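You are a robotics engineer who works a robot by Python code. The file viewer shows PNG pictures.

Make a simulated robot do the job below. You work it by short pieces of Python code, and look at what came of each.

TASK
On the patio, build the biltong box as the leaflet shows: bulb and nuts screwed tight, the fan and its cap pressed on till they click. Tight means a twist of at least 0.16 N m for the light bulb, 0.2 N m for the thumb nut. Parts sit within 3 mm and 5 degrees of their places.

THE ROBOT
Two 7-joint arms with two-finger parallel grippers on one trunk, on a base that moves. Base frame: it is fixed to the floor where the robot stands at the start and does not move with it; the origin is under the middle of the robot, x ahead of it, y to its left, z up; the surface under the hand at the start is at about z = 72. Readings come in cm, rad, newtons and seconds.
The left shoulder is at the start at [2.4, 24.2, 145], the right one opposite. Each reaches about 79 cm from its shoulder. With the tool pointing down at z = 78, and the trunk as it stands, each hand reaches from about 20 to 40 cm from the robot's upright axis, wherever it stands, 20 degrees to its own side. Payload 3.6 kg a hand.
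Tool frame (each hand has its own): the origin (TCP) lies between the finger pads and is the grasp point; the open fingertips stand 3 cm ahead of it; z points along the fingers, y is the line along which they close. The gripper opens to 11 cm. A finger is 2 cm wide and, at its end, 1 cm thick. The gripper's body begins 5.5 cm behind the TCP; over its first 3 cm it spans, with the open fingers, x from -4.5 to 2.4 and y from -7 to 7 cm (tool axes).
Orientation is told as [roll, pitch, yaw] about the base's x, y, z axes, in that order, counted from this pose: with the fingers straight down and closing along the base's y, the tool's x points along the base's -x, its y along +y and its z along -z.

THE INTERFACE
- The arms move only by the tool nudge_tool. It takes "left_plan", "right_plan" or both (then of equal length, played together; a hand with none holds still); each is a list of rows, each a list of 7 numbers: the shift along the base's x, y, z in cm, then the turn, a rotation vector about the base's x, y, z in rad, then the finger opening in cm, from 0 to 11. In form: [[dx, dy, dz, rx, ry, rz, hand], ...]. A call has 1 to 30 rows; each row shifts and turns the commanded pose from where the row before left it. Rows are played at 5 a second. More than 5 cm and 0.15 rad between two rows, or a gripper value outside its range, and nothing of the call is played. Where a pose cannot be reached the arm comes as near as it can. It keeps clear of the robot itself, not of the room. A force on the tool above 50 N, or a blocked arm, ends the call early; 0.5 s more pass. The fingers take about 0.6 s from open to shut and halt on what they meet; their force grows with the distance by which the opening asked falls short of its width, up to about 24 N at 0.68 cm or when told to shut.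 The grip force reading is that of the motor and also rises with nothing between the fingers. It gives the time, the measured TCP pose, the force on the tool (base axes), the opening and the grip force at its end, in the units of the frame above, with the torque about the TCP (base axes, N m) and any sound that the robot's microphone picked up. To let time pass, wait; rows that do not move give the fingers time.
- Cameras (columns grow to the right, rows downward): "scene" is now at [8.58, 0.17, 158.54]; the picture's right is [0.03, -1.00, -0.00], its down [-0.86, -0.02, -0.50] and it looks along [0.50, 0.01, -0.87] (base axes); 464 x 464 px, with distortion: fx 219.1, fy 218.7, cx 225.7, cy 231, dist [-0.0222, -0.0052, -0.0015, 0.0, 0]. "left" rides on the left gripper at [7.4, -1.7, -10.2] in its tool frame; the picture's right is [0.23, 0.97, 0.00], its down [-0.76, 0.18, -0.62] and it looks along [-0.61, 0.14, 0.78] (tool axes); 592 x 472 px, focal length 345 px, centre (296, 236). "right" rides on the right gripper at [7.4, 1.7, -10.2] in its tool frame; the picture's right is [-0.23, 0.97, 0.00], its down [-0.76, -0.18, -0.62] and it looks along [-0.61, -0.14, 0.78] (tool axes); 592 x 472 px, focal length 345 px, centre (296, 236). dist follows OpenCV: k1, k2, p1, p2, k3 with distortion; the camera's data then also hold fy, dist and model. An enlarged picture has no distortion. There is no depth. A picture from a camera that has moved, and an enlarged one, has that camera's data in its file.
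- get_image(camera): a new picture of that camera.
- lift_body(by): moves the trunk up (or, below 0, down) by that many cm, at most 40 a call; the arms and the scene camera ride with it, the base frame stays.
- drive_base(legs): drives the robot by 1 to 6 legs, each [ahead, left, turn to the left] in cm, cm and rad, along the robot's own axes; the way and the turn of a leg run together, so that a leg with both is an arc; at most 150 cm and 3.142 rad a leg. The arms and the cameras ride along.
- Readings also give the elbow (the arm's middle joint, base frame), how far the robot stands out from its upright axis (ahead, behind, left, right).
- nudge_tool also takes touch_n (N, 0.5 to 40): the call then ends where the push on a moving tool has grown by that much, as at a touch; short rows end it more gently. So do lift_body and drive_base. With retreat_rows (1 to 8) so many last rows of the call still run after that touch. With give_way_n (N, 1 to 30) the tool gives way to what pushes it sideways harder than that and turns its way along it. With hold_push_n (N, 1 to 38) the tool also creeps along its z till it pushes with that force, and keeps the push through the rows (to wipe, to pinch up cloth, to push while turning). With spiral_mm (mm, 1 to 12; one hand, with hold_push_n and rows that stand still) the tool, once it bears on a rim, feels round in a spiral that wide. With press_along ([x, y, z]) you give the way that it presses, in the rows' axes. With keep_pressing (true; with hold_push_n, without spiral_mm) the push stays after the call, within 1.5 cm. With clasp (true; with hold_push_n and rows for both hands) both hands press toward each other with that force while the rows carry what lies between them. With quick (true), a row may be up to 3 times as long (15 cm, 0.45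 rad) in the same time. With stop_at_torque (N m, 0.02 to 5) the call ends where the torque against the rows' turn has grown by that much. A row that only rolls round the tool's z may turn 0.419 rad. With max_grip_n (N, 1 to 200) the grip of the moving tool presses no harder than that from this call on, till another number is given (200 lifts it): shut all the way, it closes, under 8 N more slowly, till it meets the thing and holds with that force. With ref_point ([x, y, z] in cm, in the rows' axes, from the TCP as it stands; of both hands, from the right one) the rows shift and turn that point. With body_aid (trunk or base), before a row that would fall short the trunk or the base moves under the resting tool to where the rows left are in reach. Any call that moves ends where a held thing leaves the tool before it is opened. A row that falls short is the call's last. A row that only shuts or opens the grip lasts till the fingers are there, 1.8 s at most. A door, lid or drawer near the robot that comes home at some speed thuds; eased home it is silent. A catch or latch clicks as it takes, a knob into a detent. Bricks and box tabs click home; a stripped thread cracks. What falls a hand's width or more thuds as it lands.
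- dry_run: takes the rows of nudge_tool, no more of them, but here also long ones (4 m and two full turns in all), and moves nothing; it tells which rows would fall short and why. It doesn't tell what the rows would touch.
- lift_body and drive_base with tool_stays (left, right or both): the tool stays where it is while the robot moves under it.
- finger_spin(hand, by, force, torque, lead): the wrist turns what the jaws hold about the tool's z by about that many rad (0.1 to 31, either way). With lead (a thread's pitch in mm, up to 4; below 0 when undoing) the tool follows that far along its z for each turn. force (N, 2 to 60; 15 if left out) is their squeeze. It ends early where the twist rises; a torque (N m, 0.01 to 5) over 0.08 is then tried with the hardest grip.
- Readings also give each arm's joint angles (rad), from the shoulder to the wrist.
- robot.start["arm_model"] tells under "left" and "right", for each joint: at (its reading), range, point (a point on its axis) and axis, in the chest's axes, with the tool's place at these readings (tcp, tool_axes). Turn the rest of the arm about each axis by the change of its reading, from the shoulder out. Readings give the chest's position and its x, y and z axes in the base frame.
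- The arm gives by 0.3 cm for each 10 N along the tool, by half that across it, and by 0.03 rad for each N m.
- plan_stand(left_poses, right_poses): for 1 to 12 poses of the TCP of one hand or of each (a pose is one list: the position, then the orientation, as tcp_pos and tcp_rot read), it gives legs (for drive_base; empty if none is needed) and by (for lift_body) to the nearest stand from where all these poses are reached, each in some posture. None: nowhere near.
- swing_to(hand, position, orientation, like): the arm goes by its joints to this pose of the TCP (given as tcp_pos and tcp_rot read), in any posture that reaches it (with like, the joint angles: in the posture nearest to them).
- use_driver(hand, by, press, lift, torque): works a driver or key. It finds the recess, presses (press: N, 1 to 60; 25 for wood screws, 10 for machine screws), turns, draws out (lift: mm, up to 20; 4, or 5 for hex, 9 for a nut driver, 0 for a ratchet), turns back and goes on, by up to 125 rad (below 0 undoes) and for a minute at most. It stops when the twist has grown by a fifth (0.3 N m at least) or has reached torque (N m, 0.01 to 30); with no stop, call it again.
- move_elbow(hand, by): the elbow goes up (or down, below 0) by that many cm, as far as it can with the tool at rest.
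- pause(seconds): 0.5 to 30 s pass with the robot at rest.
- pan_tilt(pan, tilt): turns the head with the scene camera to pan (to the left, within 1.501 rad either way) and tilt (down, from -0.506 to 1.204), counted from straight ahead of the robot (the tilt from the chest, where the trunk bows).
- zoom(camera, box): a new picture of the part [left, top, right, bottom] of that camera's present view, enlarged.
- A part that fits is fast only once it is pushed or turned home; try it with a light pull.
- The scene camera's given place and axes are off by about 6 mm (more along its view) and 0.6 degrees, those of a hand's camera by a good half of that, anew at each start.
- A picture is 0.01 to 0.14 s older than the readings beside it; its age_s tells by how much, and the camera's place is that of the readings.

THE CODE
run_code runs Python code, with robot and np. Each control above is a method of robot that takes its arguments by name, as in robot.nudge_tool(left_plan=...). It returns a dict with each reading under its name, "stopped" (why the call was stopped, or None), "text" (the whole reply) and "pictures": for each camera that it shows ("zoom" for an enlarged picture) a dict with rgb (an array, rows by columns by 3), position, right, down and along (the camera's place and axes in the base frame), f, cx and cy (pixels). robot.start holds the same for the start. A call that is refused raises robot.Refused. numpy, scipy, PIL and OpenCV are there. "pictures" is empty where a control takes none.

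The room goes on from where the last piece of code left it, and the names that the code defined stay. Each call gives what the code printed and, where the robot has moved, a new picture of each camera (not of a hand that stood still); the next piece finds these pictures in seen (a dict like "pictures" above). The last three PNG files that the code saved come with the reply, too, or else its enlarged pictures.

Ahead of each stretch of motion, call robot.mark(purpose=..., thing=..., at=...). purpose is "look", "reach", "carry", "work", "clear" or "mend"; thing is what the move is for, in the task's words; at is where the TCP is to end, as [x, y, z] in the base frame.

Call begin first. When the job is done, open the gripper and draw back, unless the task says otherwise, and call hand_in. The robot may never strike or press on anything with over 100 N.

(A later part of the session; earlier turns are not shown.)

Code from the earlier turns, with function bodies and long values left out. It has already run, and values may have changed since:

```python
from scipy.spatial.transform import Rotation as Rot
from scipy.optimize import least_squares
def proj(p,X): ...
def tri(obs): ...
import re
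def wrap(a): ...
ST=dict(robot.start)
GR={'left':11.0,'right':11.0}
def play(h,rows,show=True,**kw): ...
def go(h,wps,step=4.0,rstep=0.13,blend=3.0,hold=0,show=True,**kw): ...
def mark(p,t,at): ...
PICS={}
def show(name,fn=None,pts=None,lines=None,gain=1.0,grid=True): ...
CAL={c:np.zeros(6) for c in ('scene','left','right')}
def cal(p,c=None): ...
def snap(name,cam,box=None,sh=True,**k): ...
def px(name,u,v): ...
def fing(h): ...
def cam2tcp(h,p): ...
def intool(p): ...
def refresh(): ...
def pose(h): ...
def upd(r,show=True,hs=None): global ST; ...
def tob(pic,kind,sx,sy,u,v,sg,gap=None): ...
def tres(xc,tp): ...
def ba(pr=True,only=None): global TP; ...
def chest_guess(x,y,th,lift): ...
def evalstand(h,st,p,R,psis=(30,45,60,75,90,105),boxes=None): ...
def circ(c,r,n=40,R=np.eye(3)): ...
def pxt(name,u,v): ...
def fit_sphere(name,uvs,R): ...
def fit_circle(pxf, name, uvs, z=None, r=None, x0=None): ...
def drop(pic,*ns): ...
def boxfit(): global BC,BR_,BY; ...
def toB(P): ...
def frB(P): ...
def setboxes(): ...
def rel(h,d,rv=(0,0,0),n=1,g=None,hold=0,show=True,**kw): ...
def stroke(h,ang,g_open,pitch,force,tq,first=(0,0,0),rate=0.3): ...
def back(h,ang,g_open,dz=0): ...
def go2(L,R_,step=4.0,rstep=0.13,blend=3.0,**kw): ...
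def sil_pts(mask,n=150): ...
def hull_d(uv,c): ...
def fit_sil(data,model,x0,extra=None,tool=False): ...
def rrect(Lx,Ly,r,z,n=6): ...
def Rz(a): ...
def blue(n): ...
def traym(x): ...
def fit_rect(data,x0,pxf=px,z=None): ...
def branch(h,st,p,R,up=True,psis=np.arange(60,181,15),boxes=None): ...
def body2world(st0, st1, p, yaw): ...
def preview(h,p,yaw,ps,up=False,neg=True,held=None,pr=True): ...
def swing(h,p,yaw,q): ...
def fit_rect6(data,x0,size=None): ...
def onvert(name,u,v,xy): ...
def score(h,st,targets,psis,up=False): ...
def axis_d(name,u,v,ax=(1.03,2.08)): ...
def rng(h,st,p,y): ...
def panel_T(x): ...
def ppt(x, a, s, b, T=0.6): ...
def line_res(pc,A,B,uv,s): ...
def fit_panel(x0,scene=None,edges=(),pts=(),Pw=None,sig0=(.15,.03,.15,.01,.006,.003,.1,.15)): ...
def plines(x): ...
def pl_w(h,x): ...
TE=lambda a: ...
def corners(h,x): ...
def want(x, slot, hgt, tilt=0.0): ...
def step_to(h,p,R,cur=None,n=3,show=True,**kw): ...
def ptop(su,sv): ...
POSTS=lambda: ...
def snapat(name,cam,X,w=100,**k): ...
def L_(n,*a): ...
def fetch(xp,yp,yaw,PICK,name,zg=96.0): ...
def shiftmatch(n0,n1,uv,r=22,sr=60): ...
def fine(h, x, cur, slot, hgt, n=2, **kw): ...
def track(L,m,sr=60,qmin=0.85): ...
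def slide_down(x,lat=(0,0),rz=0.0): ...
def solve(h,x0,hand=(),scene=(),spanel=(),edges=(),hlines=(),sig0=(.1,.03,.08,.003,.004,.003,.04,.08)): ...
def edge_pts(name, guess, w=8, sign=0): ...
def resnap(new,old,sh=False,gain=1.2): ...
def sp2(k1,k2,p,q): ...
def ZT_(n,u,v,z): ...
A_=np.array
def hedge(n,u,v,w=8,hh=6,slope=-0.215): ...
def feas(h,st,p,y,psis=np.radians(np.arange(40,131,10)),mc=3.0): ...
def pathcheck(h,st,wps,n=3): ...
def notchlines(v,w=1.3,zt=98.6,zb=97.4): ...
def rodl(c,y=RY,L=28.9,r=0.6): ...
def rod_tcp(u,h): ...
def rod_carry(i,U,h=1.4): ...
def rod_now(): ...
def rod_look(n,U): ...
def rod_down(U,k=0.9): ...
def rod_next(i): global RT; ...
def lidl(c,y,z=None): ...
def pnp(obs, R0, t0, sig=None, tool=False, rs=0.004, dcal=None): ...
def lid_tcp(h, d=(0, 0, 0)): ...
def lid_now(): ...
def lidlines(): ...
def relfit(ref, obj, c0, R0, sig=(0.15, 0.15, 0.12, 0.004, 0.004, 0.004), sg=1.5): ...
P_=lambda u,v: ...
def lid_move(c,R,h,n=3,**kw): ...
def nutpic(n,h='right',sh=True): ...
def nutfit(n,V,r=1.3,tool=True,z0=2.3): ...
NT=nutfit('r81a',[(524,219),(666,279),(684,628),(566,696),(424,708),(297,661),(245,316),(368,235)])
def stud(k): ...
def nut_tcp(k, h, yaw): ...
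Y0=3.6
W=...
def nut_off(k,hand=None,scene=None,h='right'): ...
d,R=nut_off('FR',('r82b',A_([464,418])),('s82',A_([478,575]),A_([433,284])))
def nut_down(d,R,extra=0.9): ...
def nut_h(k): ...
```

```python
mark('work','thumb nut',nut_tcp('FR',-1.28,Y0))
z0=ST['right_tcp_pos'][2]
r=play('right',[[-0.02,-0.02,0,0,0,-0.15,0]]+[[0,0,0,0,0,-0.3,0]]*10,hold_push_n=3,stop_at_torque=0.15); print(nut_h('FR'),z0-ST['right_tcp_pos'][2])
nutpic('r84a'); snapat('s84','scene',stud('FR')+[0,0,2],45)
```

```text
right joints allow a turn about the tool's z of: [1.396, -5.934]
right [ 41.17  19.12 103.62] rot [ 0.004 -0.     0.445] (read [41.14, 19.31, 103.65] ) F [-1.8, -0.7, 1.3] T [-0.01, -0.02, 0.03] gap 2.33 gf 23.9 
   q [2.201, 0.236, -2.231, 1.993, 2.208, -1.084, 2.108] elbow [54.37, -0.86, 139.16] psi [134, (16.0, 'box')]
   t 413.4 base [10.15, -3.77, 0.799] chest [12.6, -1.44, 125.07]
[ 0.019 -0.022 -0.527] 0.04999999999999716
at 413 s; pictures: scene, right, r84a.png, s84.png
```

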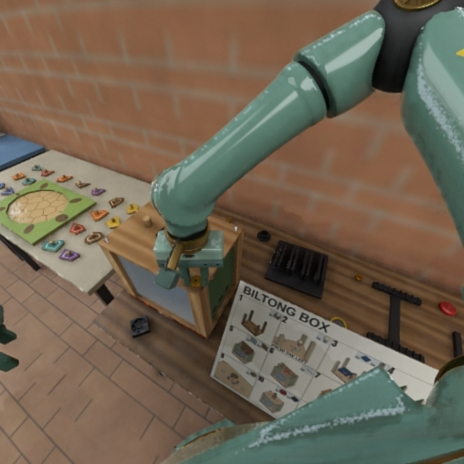

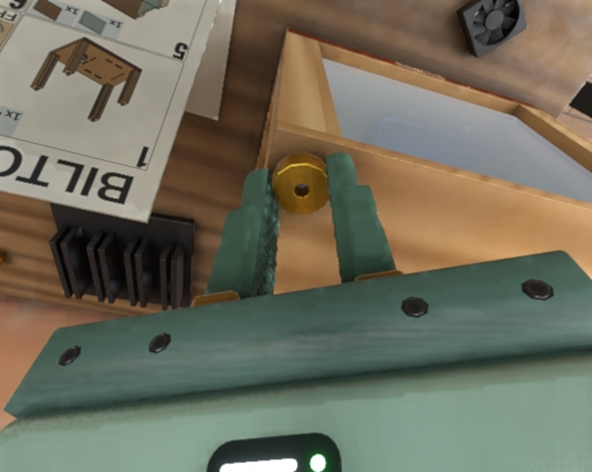

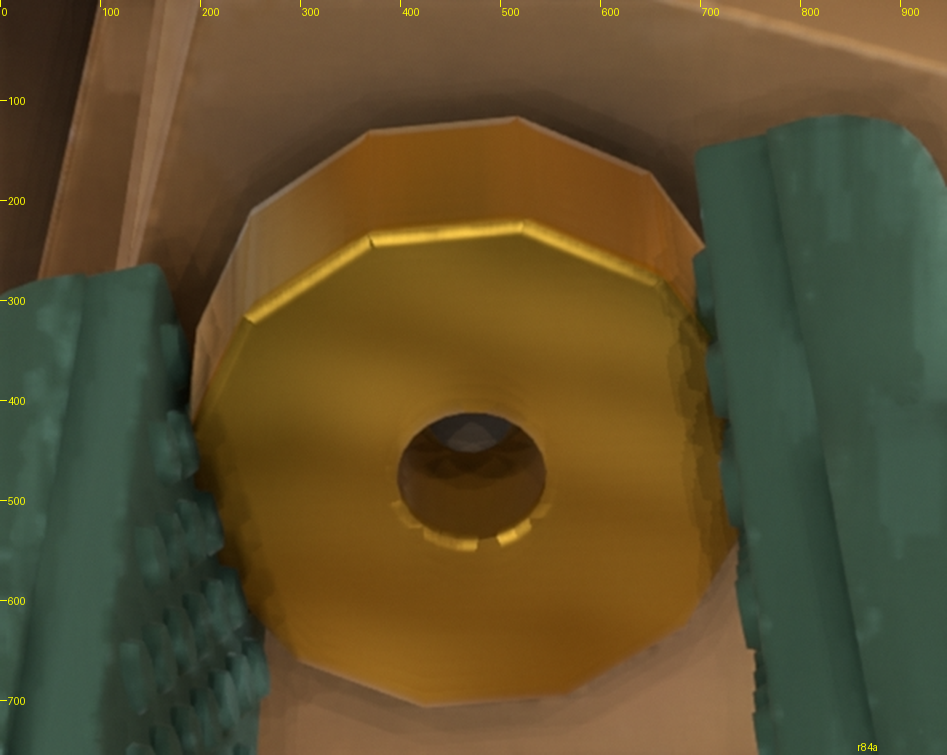

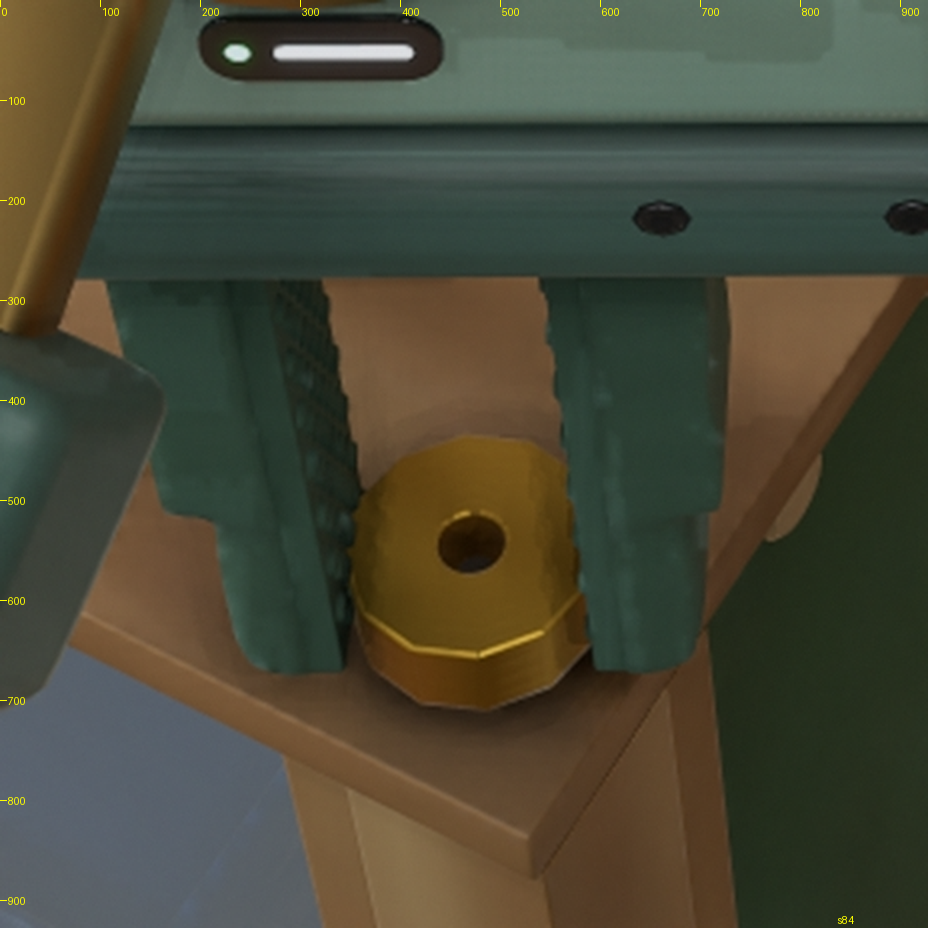

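```python
r=upd(robot.finger_spin(hand='right',by=6.3,force=12,torque=0.3,lead=1.5),hs=['right']); print(r['text'])
print(nut_h('FR'))
nutpic('r85a'); snapat('s85','scene',stud('FR')+[0,0,2],45)
```

```text
fingers rolled: 6.301 | strokes: 3
right [ 41.12  19.16 103.4 ] rot [-0.     0.001  0.43 ] (read [41.22, 19.17, 103.64] ) F [-0.1, 0.9, -0.3] T [-0.03, -0.02, 0.0] gap 3.75 gf 0.0 
   q [2.176, 0.248, -2.206, 1.991, 2.197, -1.121, 2.147] elbow [54.65, -1.0, 138.68] psi [132, (15.9, 'box')]
   t 438.0 base [10.15, -3.77, 0.799] chest [12.56, -1.44, 125.1]
clock: 438.0
left_tcp_pos: [15.84, 40.19, 103.94]
left_tcp_rot: [-0.001, -0.002, -0.493]
left_wrist_force: [0.3, 0.3, 0.2]
left_mean force: [0.04, -0.01, 0.01]
left_ft_torque: [0.0, 0.02, -0.02]
left_finger_gap: 3.96
left_grasp_force: 0.1
left_joint angles: [1.375, 1.15, -1.316, 2.292, 2.138, -2.005, 0.499]
left_elbow: [-12.48, 46.82, 121.4]
right_tcp_pos: [41.22, 19.17, 103.64]
right_tcp_rot: [-0.002, 0.0, 0.431]
right_wrist_force: [-0.1, 0.9, -0.3]
right_mean force: [0.43, -0.3, -0.41]
right_ft_torque: [-0.03, -0.02, 0.0]
right_finger_gap: 3.75
right_grasp_force: 0.0
right_joint angles: [2.176, 0.248, -2.206, 1.991, 2.197, -1.121, 2.147]
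right_elbow: [54.65, -1.0, 138.68]
trunk travel left (down, up): [-36.4, 39.9]
robot x, y, heading: [10.15, -3.77, 0.799]
stands out: [43.5, 30.3, 58.1, 36.3]
chest position: [12.56, -1.44, 125.1]
chest axes: [[0.6965, 0.711, -0.0969], [-0.7144, 0.6998, -0.0001], [0.0677, 0.0693, 0.9953]]
head pan, tilt: [-0.351, 0.801]
fingers rolled: 6.301
strokes: 3
[-0.023  0.011 -0.745]
at 438 s; pictures: scene, right, r85a.png, s85.png
```

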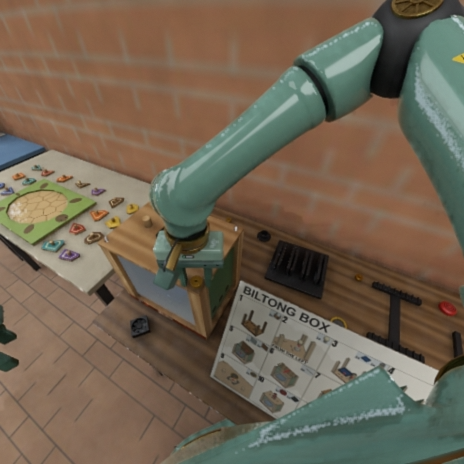

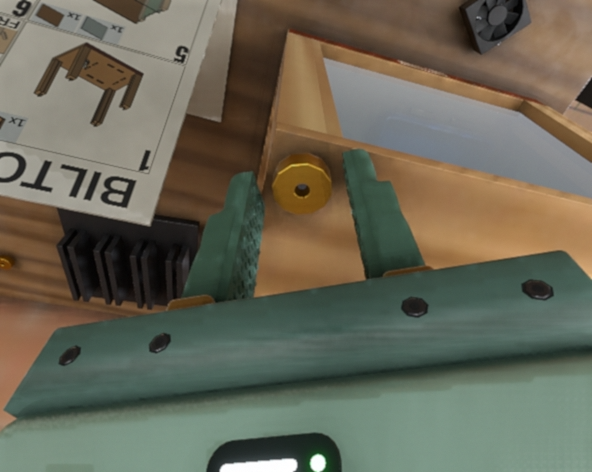

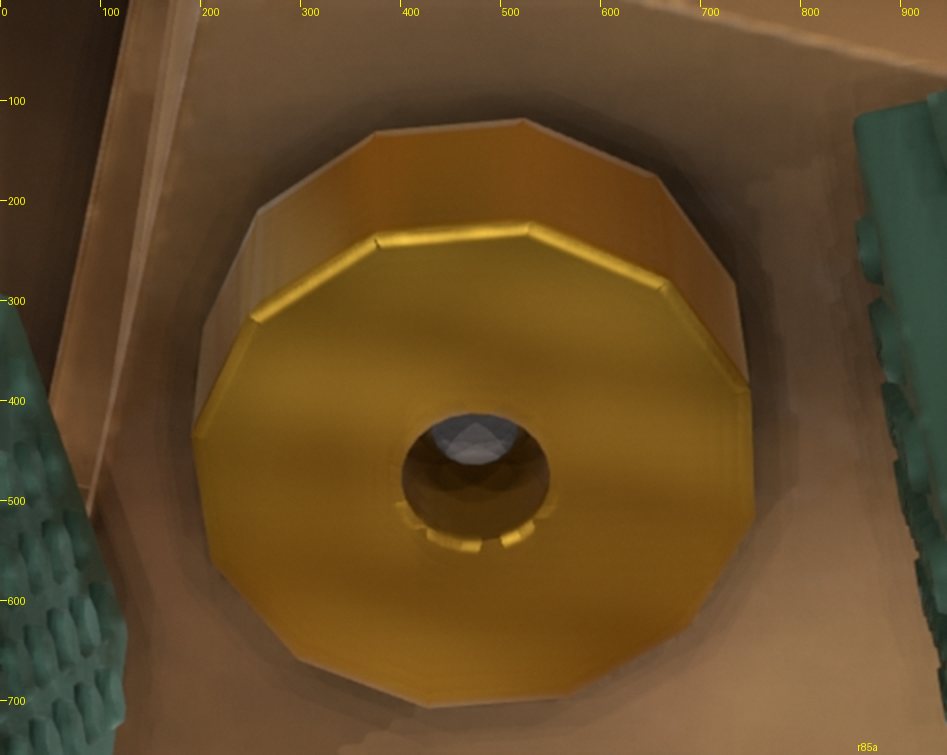

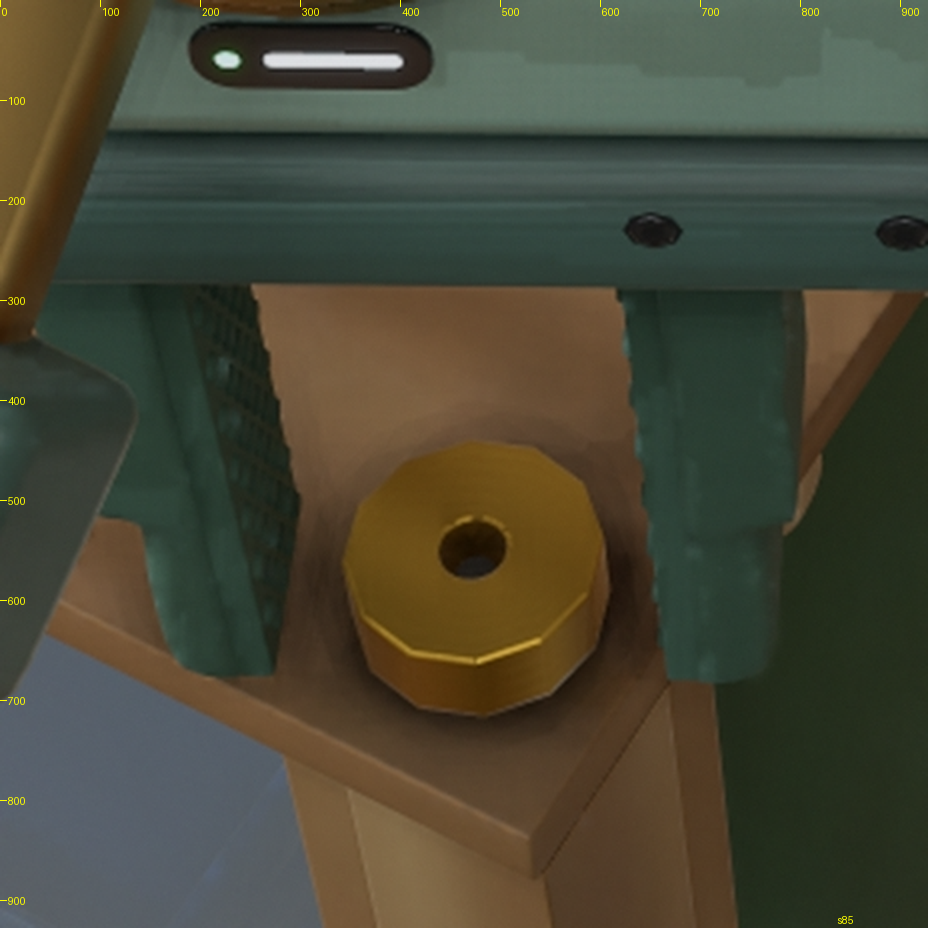

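```python
def sounds(r): return [l for l in r['text'].split('\n') if re.search('sound|heard|click|crack|thud',l)]
def rundown(nmax,ang=4*np.pi/3,first_back=True,h='right',go_=3.35,gc=2.15):
    n=int(round(ang/0.4189+0.49-1e-3)); a=ang/n; a=min(a,0.4189)
    for i in range(nmax):
        if i>0 or first_back:
            rows=([[0,0,0,0,0,0,go_]] if GR[h]<3 else [])+[[0,0,0,0,0,a,go_]]*n+[[0,0,0,0,0,0,gc]]
            r=play(h,rows,show=False,max_grip_n=200)
            if r['stopped']: print('BACK STOP',r['stopped']); return r
        y0=ST[h+'_tcp_rot'][2]
        r=play(h,[[0,0,-0.1*a/(2*np.pi),0,0,-a,gc]]*n,show=False,stop_at_torque=0.09)
        print(i,r['clock'],r[h+'_tcp_pos'],'yaw %.2f>%.2f'%(y0,r[h+'_tcp_rot'][2]),'F',r[h+'_wrist_force'],'Tz',r[h+'_ft_torque'][2],r[h+'_finger_gap'],r[h+'_grasp_force'],'q7',r[h+'_joint angles'][6],'ez',r[h+'_elbow'][2],sounds(r),r['stopped'] or '')
        if r['stopped'] or r[h+'_ft_torque'][2]>0.09: break
    return r
GR['right']=3.75
r=rundown(4)
nutpic('r86a'); snapat('s86','scene',stud('FR')+[0,0,2],45)
```

```text
0 443.6 [41.19, 19.32, 103.47] yaw -1.67>0.43 F [1.5, -0.8, -0.1] Tz 0.03 2.39 8.4 q7 2.142 ez 138.55 [] 
1 450.1 [41.0, 19.35, 103.27] yaw -1.66>0.42 F [-2.1, 0.6, 0.3] Tz 0.05 2.36 8.0 q7 2.152 ez 138.37 [] 
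2 456.0 [41.11, 19.19, 103.1] yaw -1.67>0.43 F [-1.1, -0.7, -0.1] Tz -0.03 2.39 8.0 q7 2.162 ez 137.49 [] 
3 462.1 [41.11, 19.3, 103.01] yaw -1.67>0.42 F [1.7, 0.4, -0.3] Tz 0.06 2.35 8.8 q7 2.171 ez 137.64 []
at 462 s; pictures: scene, right, r86a.png, s86.png
```

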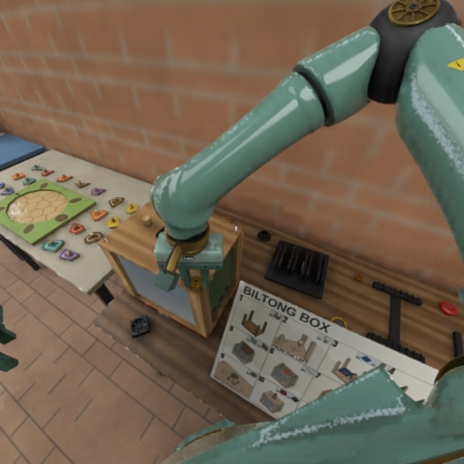

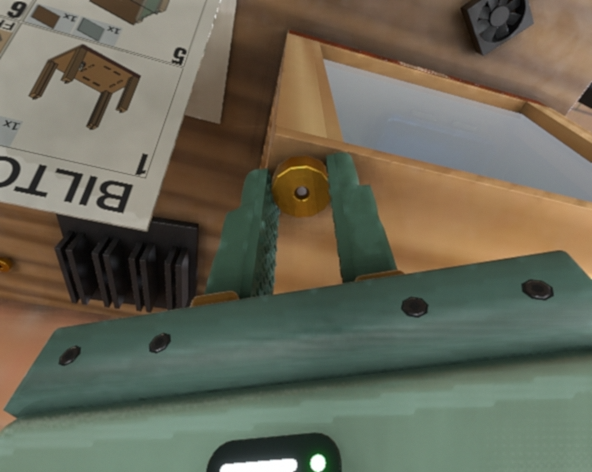

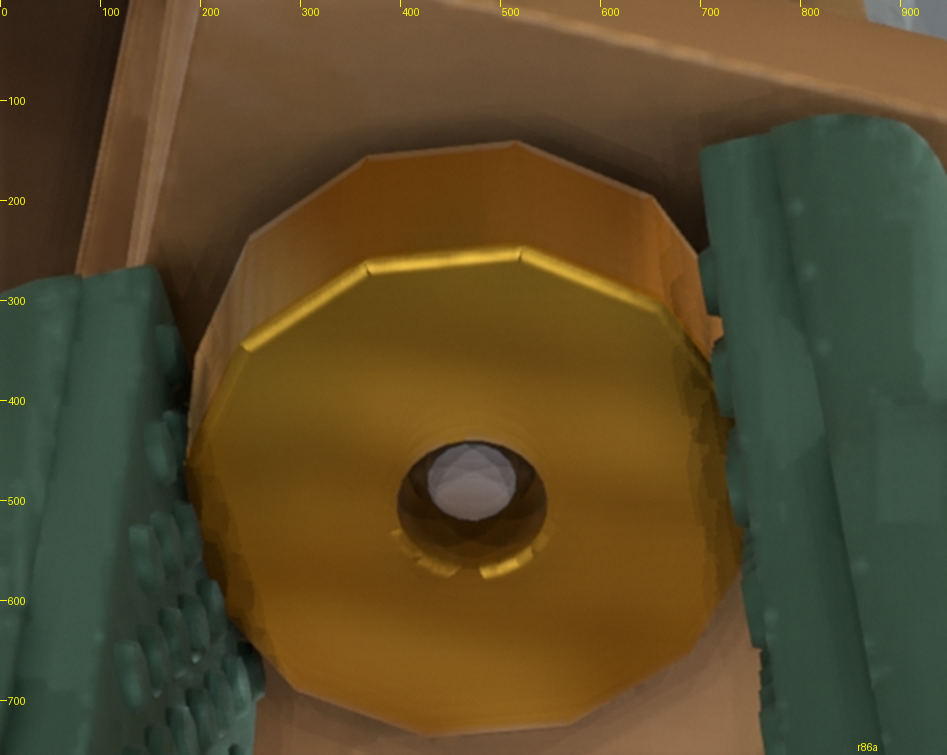

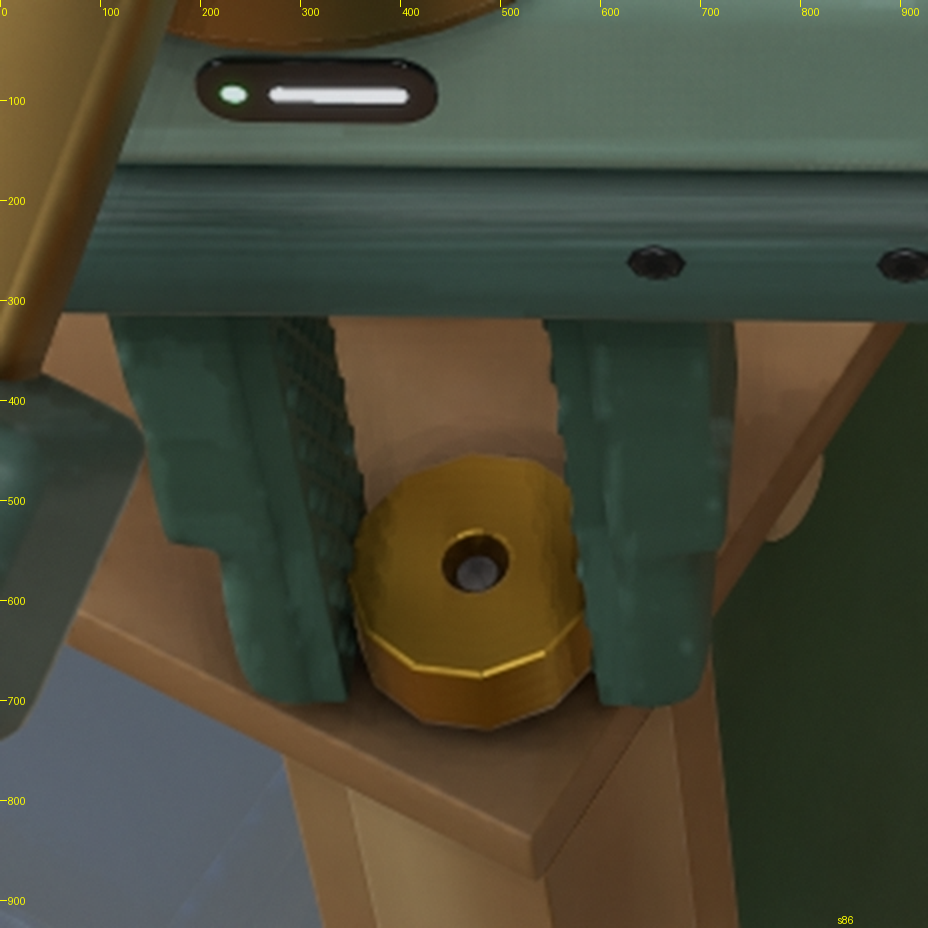

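```python
NZ={}
def meanpos(h): return (np.array(ST[h+'_tcp_pos'])+pose(h)[0])/2
def rundown(k,nmax,ang=4*np.pi/3,first_back=True,h='right',go_=3.35,gc=2.15,gain0=0.7):
    n=int(round(ang/0.4189+0.49-1e-3)); a=ang/n; a=min(a,0.4189)
    for i in range(nmax):
        if i>0 or first_back:
            e=np.r_[stud(k)[:2],NZ[k]+2.3]-meanpos(h); g=gain0 if i==0 else 0.5
            d=np.clip(e*[0.25,0.25,g],-0.25,0.25)
            rows=([[0,0,0,0,0,0,go_]] if GR[h]<3 else [])+[[*map(float,d/n),0,0,a,go_]]*n+[[0,0,0,0,0,0,gc]]
            r=play(h,rows,show=False,max_grip_n=200)
            if r['stopped']: print('BACK STOP',r['stopped']); return r
        y0=ST[h+'_tcp_rot'][2]
        r=play(h,[[0,0,-0.1*a/(2*np.pi),0,0,-a,gc]]*n,show=False,stop_at_torque=0.09)
        turned=(y0-r[h+'_tcp_rot'][2]+0.3)%(2*np.pi)-0.3; NZ[k]-=0.1*turned/(2*np.pi)
        print(i,r['clock'],np.round(meanpos(h)-np.r_[stud(k)[:2],NZ[k]+2.3],2),'top-tip %.2f'%(NZ[k]-stud(k)[2]),'yaw %.2f>%.2f'%(y0,r[h+'_tcp_rot'][2]),'F',r[h+'_wrist_force'],'Tz',r[h+'_ft_torque'][2],r[h+'_finger_gap'],r[h+'_grasp_force'],'q7',r[h+'_joint angles'][6],'ez',r[h+'_elbow'][2],sounds(r),r['stopped'] or '')
        if r['stopped'] or r[h+'_ft_torque'][2]>0.1: break
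    return r
NZ['FR']=stud('FR')[2]+0.21
r=rundown('FR',6)
nutpic('r87a'); snapat('s87','scene',stud('FR')+[0,0,2],45)
```

```text
0 466.7 [ 0.05  0.08 -0.04] top-tip 0.20 yaw -1.67>-2.14 F [0.2, 0.1, -1.1] Tz -0.02 2.38 9.0 q7 -1.21 ez 123.9 [] stopped in row 3 (right hand): the torque grew by the amount asked; the commanded pose is now the measured one
at 467 s; pictures: scene, right, r87a.png, s87.png
```

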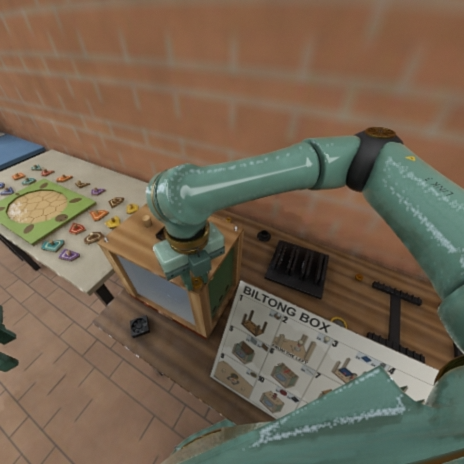

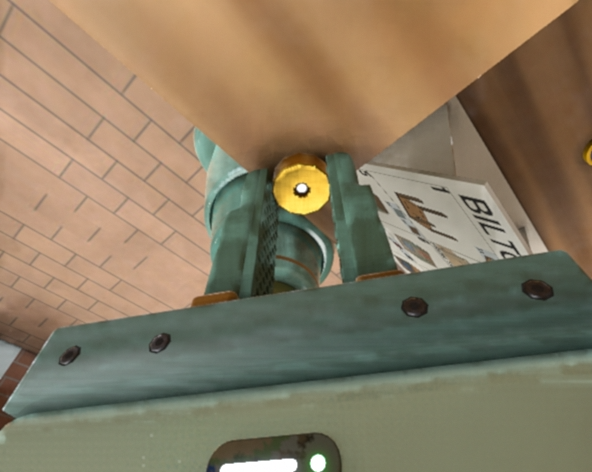

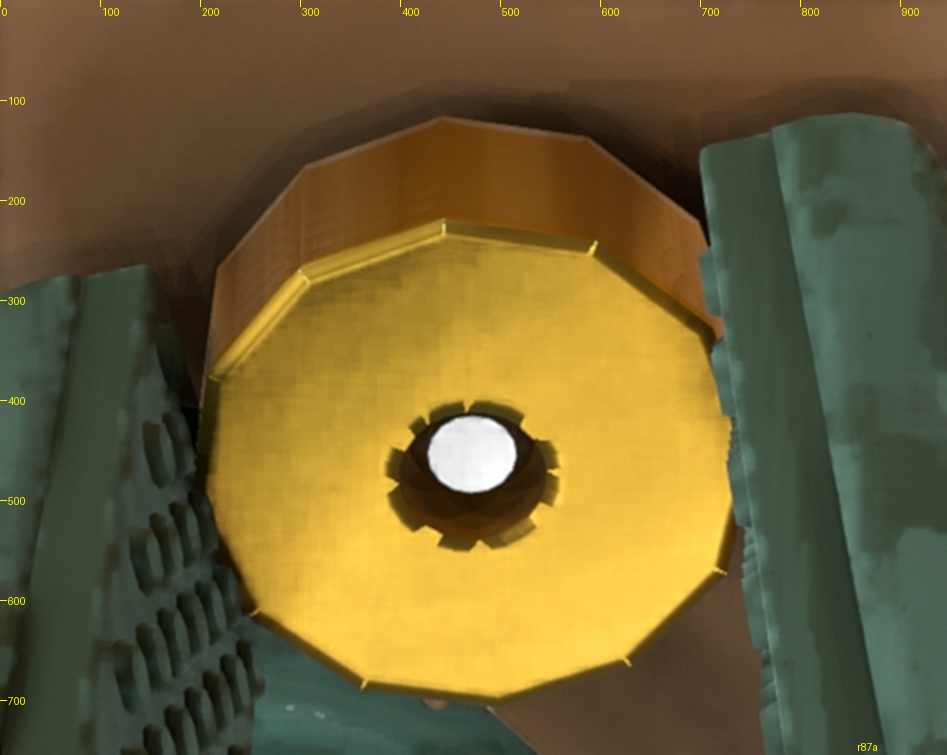

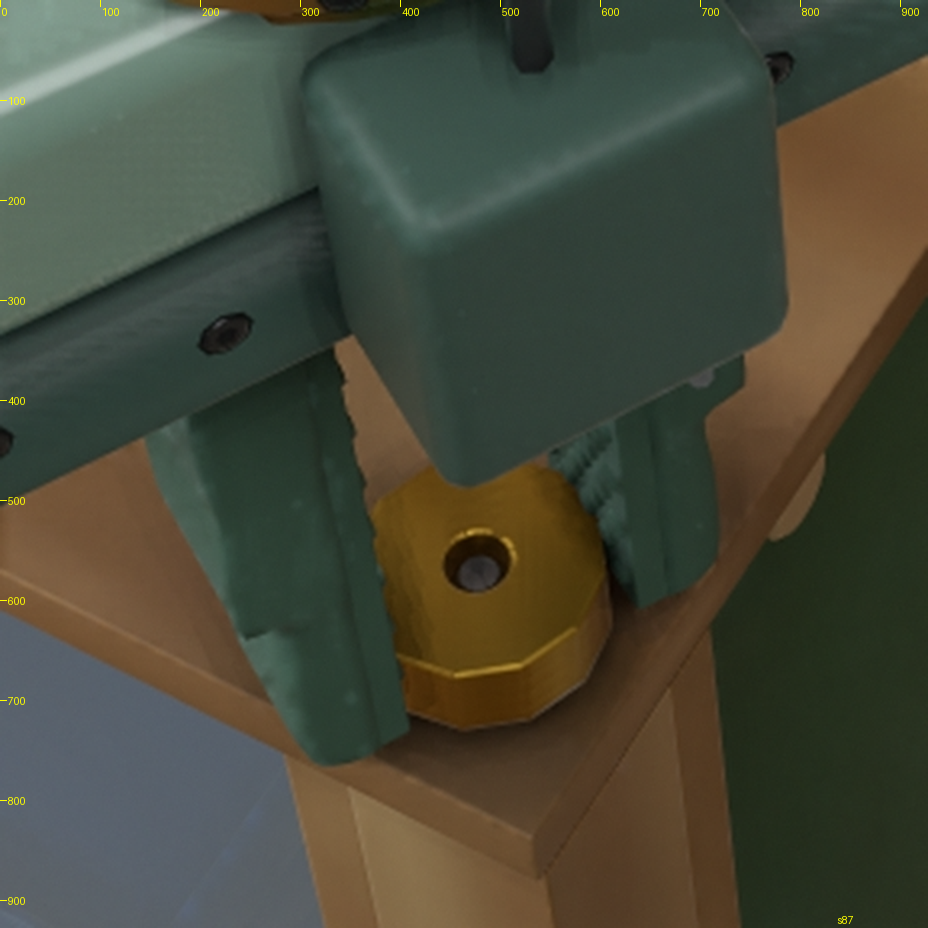

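```python
def tighten(tq=0.26,n=20,a=0.03,h='right',close=True):
    y0=ST[h+'_tcp_rot'][2]; t0=ST[h+'_ft_torque'][2]
    rows=([[0,0,0,0,0,0,0]] if close else [])+[[0,0,0,0,0,-a,0]]*n
    r=play(h,rows,show=False,stop_at_torque=tq)
    print('turned %.3f'%wrap(y0-r[h+'_tcp_rot'][2]),'F',r[h+'_wrist_force'],'T',t0,'->',r[h+'_ft_torque'],r[h+'_finger_gap'],r[h+'_grasp_force'],sounds(r),r['stopped']); return r
r=tighten(0.15,n=16,a=0.04)
nutpic('r88a'); snapat('s88','scene',stud('FR')+[0,0,2],45)
```

```text
turned 0.016 F [-1.4, -1.0, 0.1] T -0.02 -> [-0.04, 0.05, -0.15] 2.32 23.6 [] stopped in row 3 (right hand): the torque grew by the amount asked; the commanded pose is now the measured one
at 468 s; pictures: scene, r88a.png, s88.png
```

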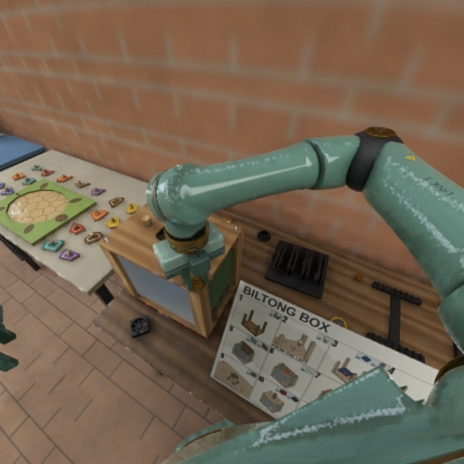

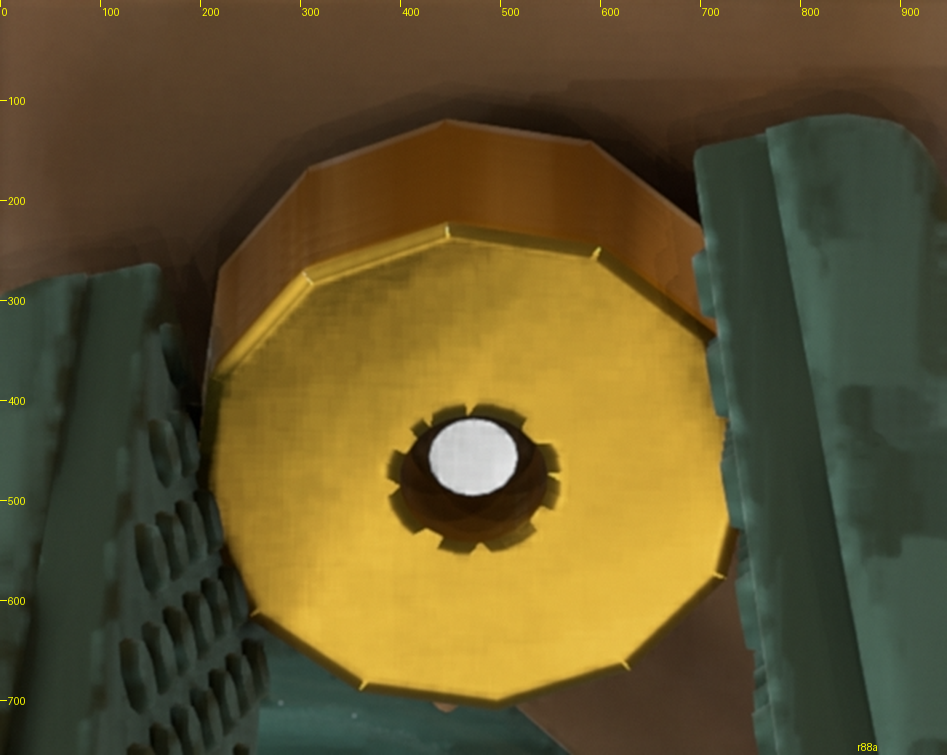

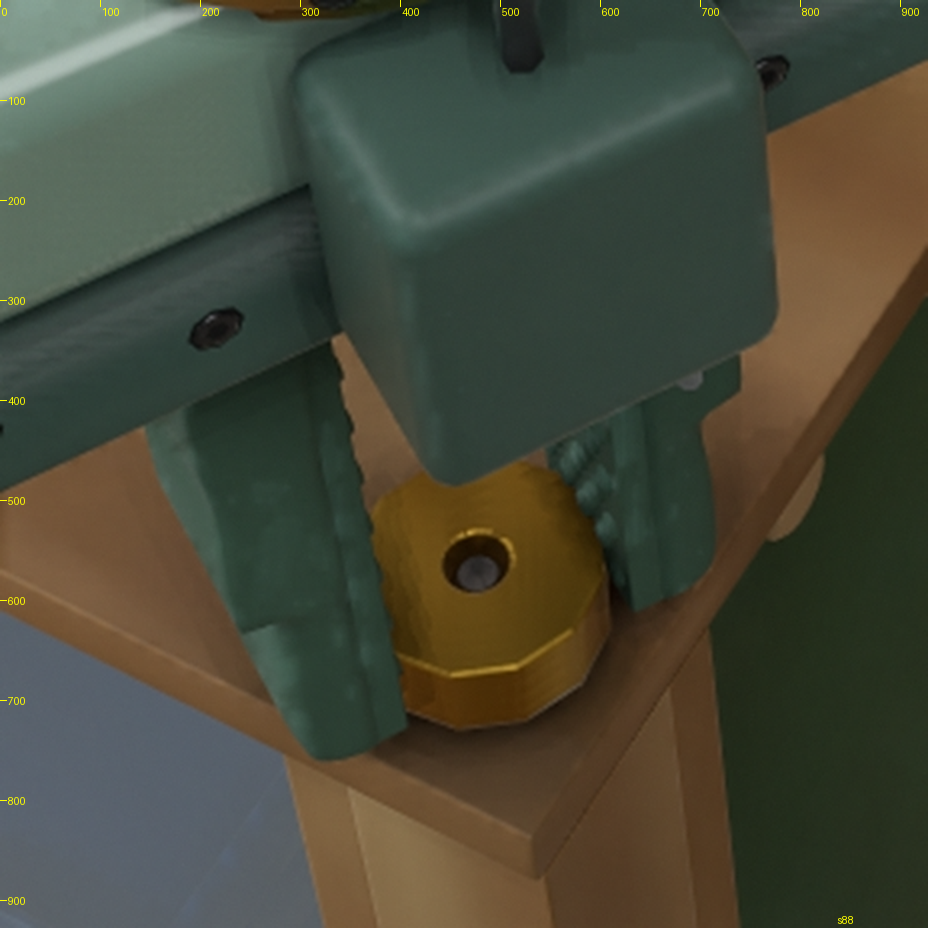

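```python
c0=np.array([60.797,-6.374]); pc=cal(PICS['r79a']); dirn=(c0-pc['position'][:2]); dirn/=np.linalg.norm(dirn)
print('bore top far rim',onvert('r79a',497,463,c0+0.335*dirn),'bore bottom far rim',onvert('r79a',497,371,c0+0.335*dirn))
print('tip',onvert('s82',478,575,stud('FR')),'hole',onvert('s82',481,652,stud('FR')+[0,0.08,0]),'corner',onvert('s82',534,842,frB([-11,-14.92,0])),onvert('s82',537,881,frB([-11,-14.92,0])),'nut top',onvert('s88',476,563,stud('FR')))
show('r79a')
```

```text
bore top far rim [60.861 -6.045 73.222] bore bottom far rim [60.858 -6.044 71.82 ]
tip [ 41.152  19.216 100.877] hole [41.127 19.325 99.361] corner [39.471 17.727 99.445] [39.45  17.753 98.667] nut top [ 41.155  19.212 101.092]
at 468 s; pictures: r79a.png
```

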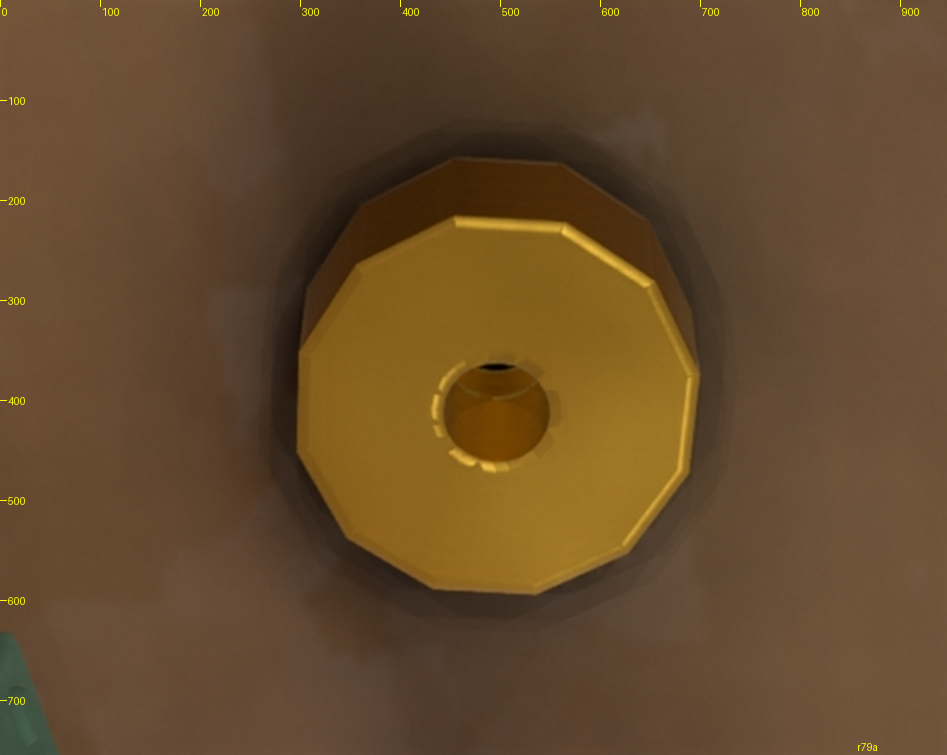

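```python
a=tri([px('r82b',460.5,370),px('s82',481,652)]); b_=tri([px('r82b',464,418),px('s82',478,575)]); print(a,b_,b_[0]-a[0])
for n,uvs in (('s52b',[(521,503),(545,405)]),):
    print([onvert(n,*uv,stud('FR')) for uv in uvs])
print([onvert('s52a',*uv,stud('FL')) for uv in [(414,434),(392,329)]])
print(onvert('l52b',434,549,stud('BR')),onvert('l52b',476,632,stud('BR')))
snap('r88b','right',[200,100,400,260])
```

```text
(array([41.018, 19.237, 99.592]), [0.0, 0.0]) (array([ 41.162,  19.235, 100.848]), [0.008, 0.008]) [ 0.144 -0.002  1.257]
[array([41.172, 19.234, 98.589]), array([ 41.183,  19.19 , 100.8  ])]
[array([42.178, 45.964, 98.827]), array([ 42.208,  45.939, 100.947])]
[59.878 18.383 98.913] [ 59.899  18.403 100.922]
at 468 s; pictures: r88b.png
```

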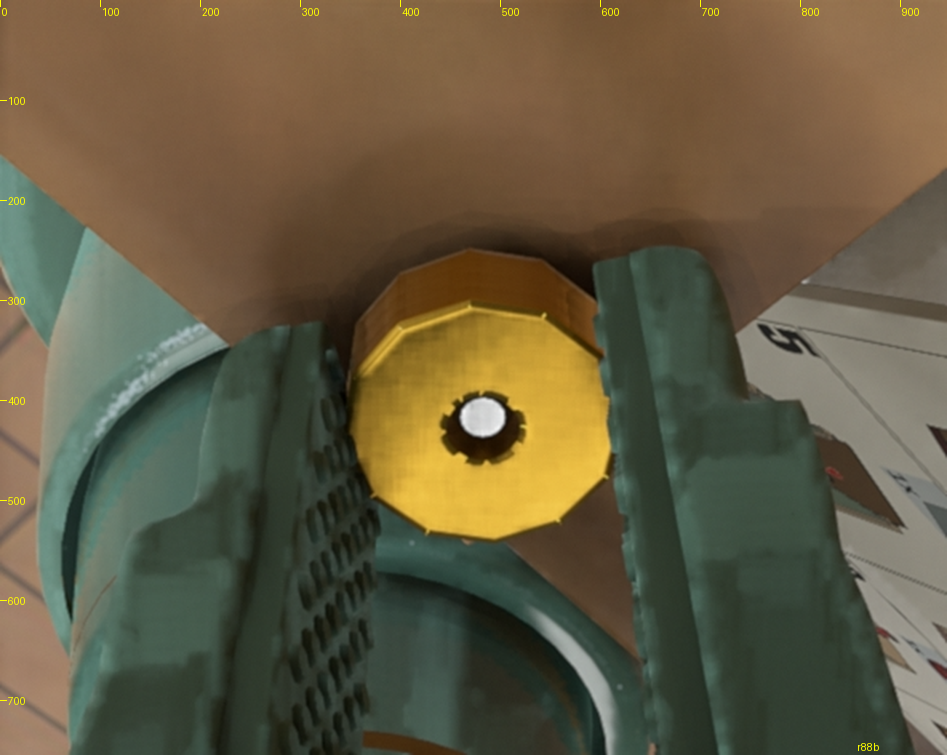

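```python
def tight(target=0.30,h='right',nmax=14,first=0.04):
    y0=ST[h+'_tcp_rot'][2]; a=first
    for i in range(nmax):
        r=play(h,[[0,0,0,0,0,-a/2,0]]*2,show=False); T=r[h+'_ft_torque'][2]
        print('  +%.3f total %.3f Tz %.2f'%(a,wrap(y0-r[h+'_tcp_rot'][2]),T),r[h+'_wrist_force'],r[h+'_finger_gap'],sounds(r),r['stopped'] or '')
        if T>=target-0.02 or r['stopped']: break
        a=float(np.clip((target-T)*0.25,0.02,0.06))
    return r
r=tight(nmax=6)
nutpic('r89a'); snapat('s89','scene',stud('FR')+[0,0,2],45)
```

```text
+0.040 total 0.023 Tz 0.17 [-1.0, -1.4, 0.0] 2.32 [] 
  +0.032 total 0.060 Tz 0.25 [0.0, 2.2, 1.2] 2.32 [] 
  +0.020 total 0.081 Tz 0.16 [2.1, 0.5, -0.1] 2.32 [] 
  +0.035 total 0.110 Tz 0.29 [1.9, 0.0, -0.4] 2.32 []
at 470 s; pictures: scene, right, r89a.png, s89.png
```

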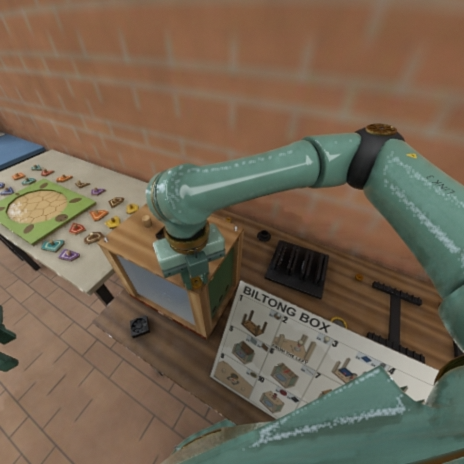

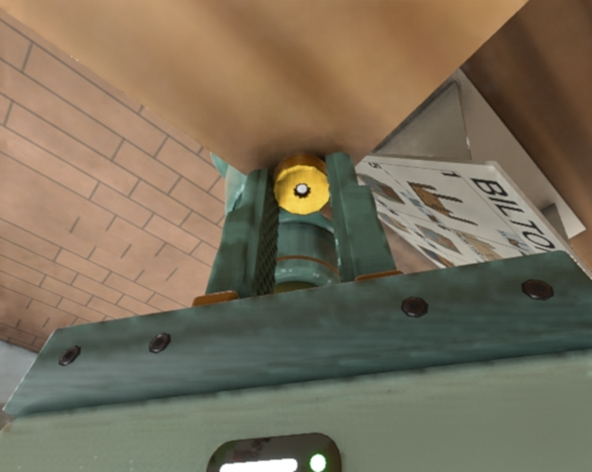

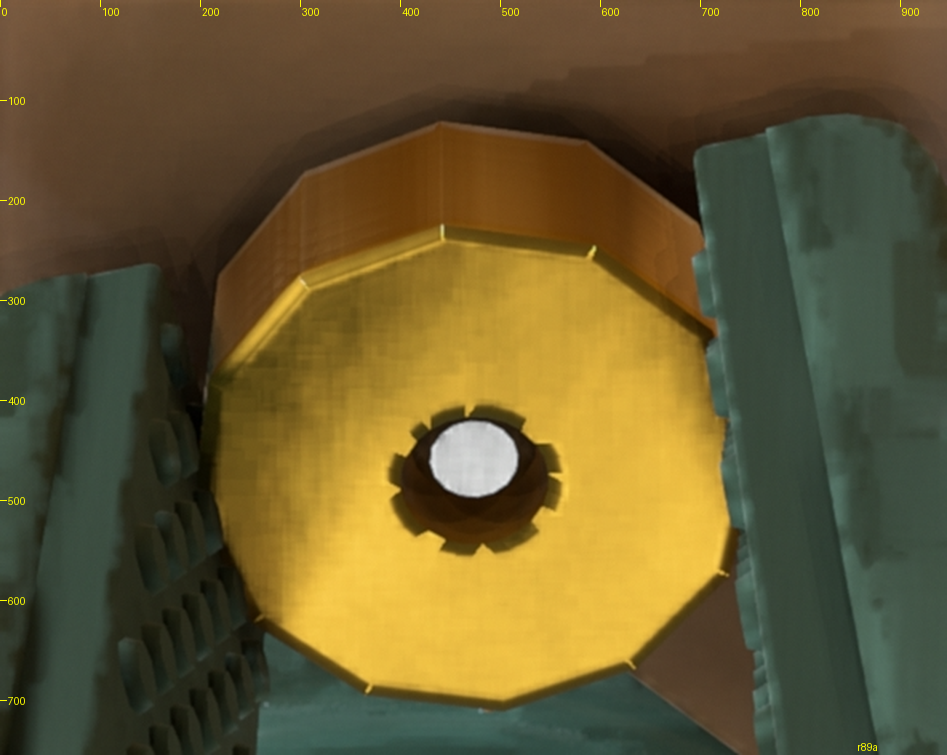

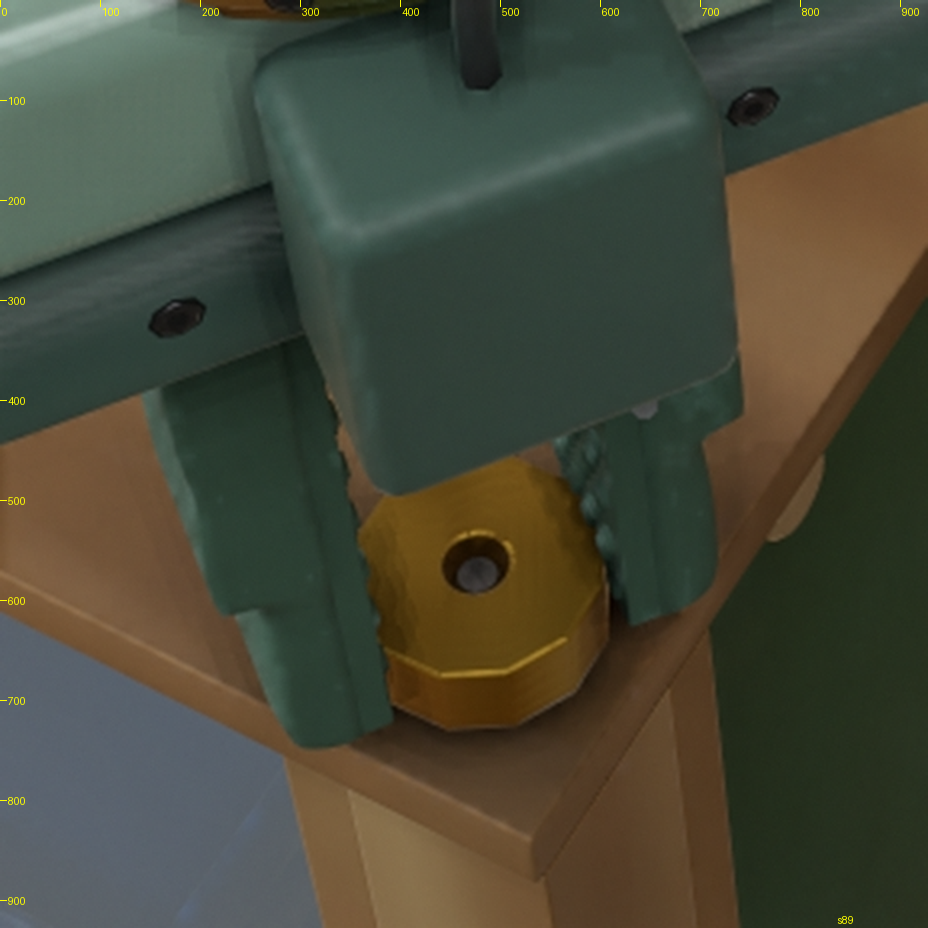

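```python
r=tight(0.36,nmax=3,first=0.04)
nutpic('r90a')
```

```text
+0.040 total 0.039 Tz 0.28 [1.3, -0.9, -0.2] 2.33 [] 
  +0.020 total 0.059 Tz 0.29 [1.9, -0.8, 0.0] 2.33 [] 
  +0.020 total 0.079 Tz 0.36 [-0.6, -1.2, 0.4] 2.33 []
at 472 s; pictures: scene, right, r90a.png
```

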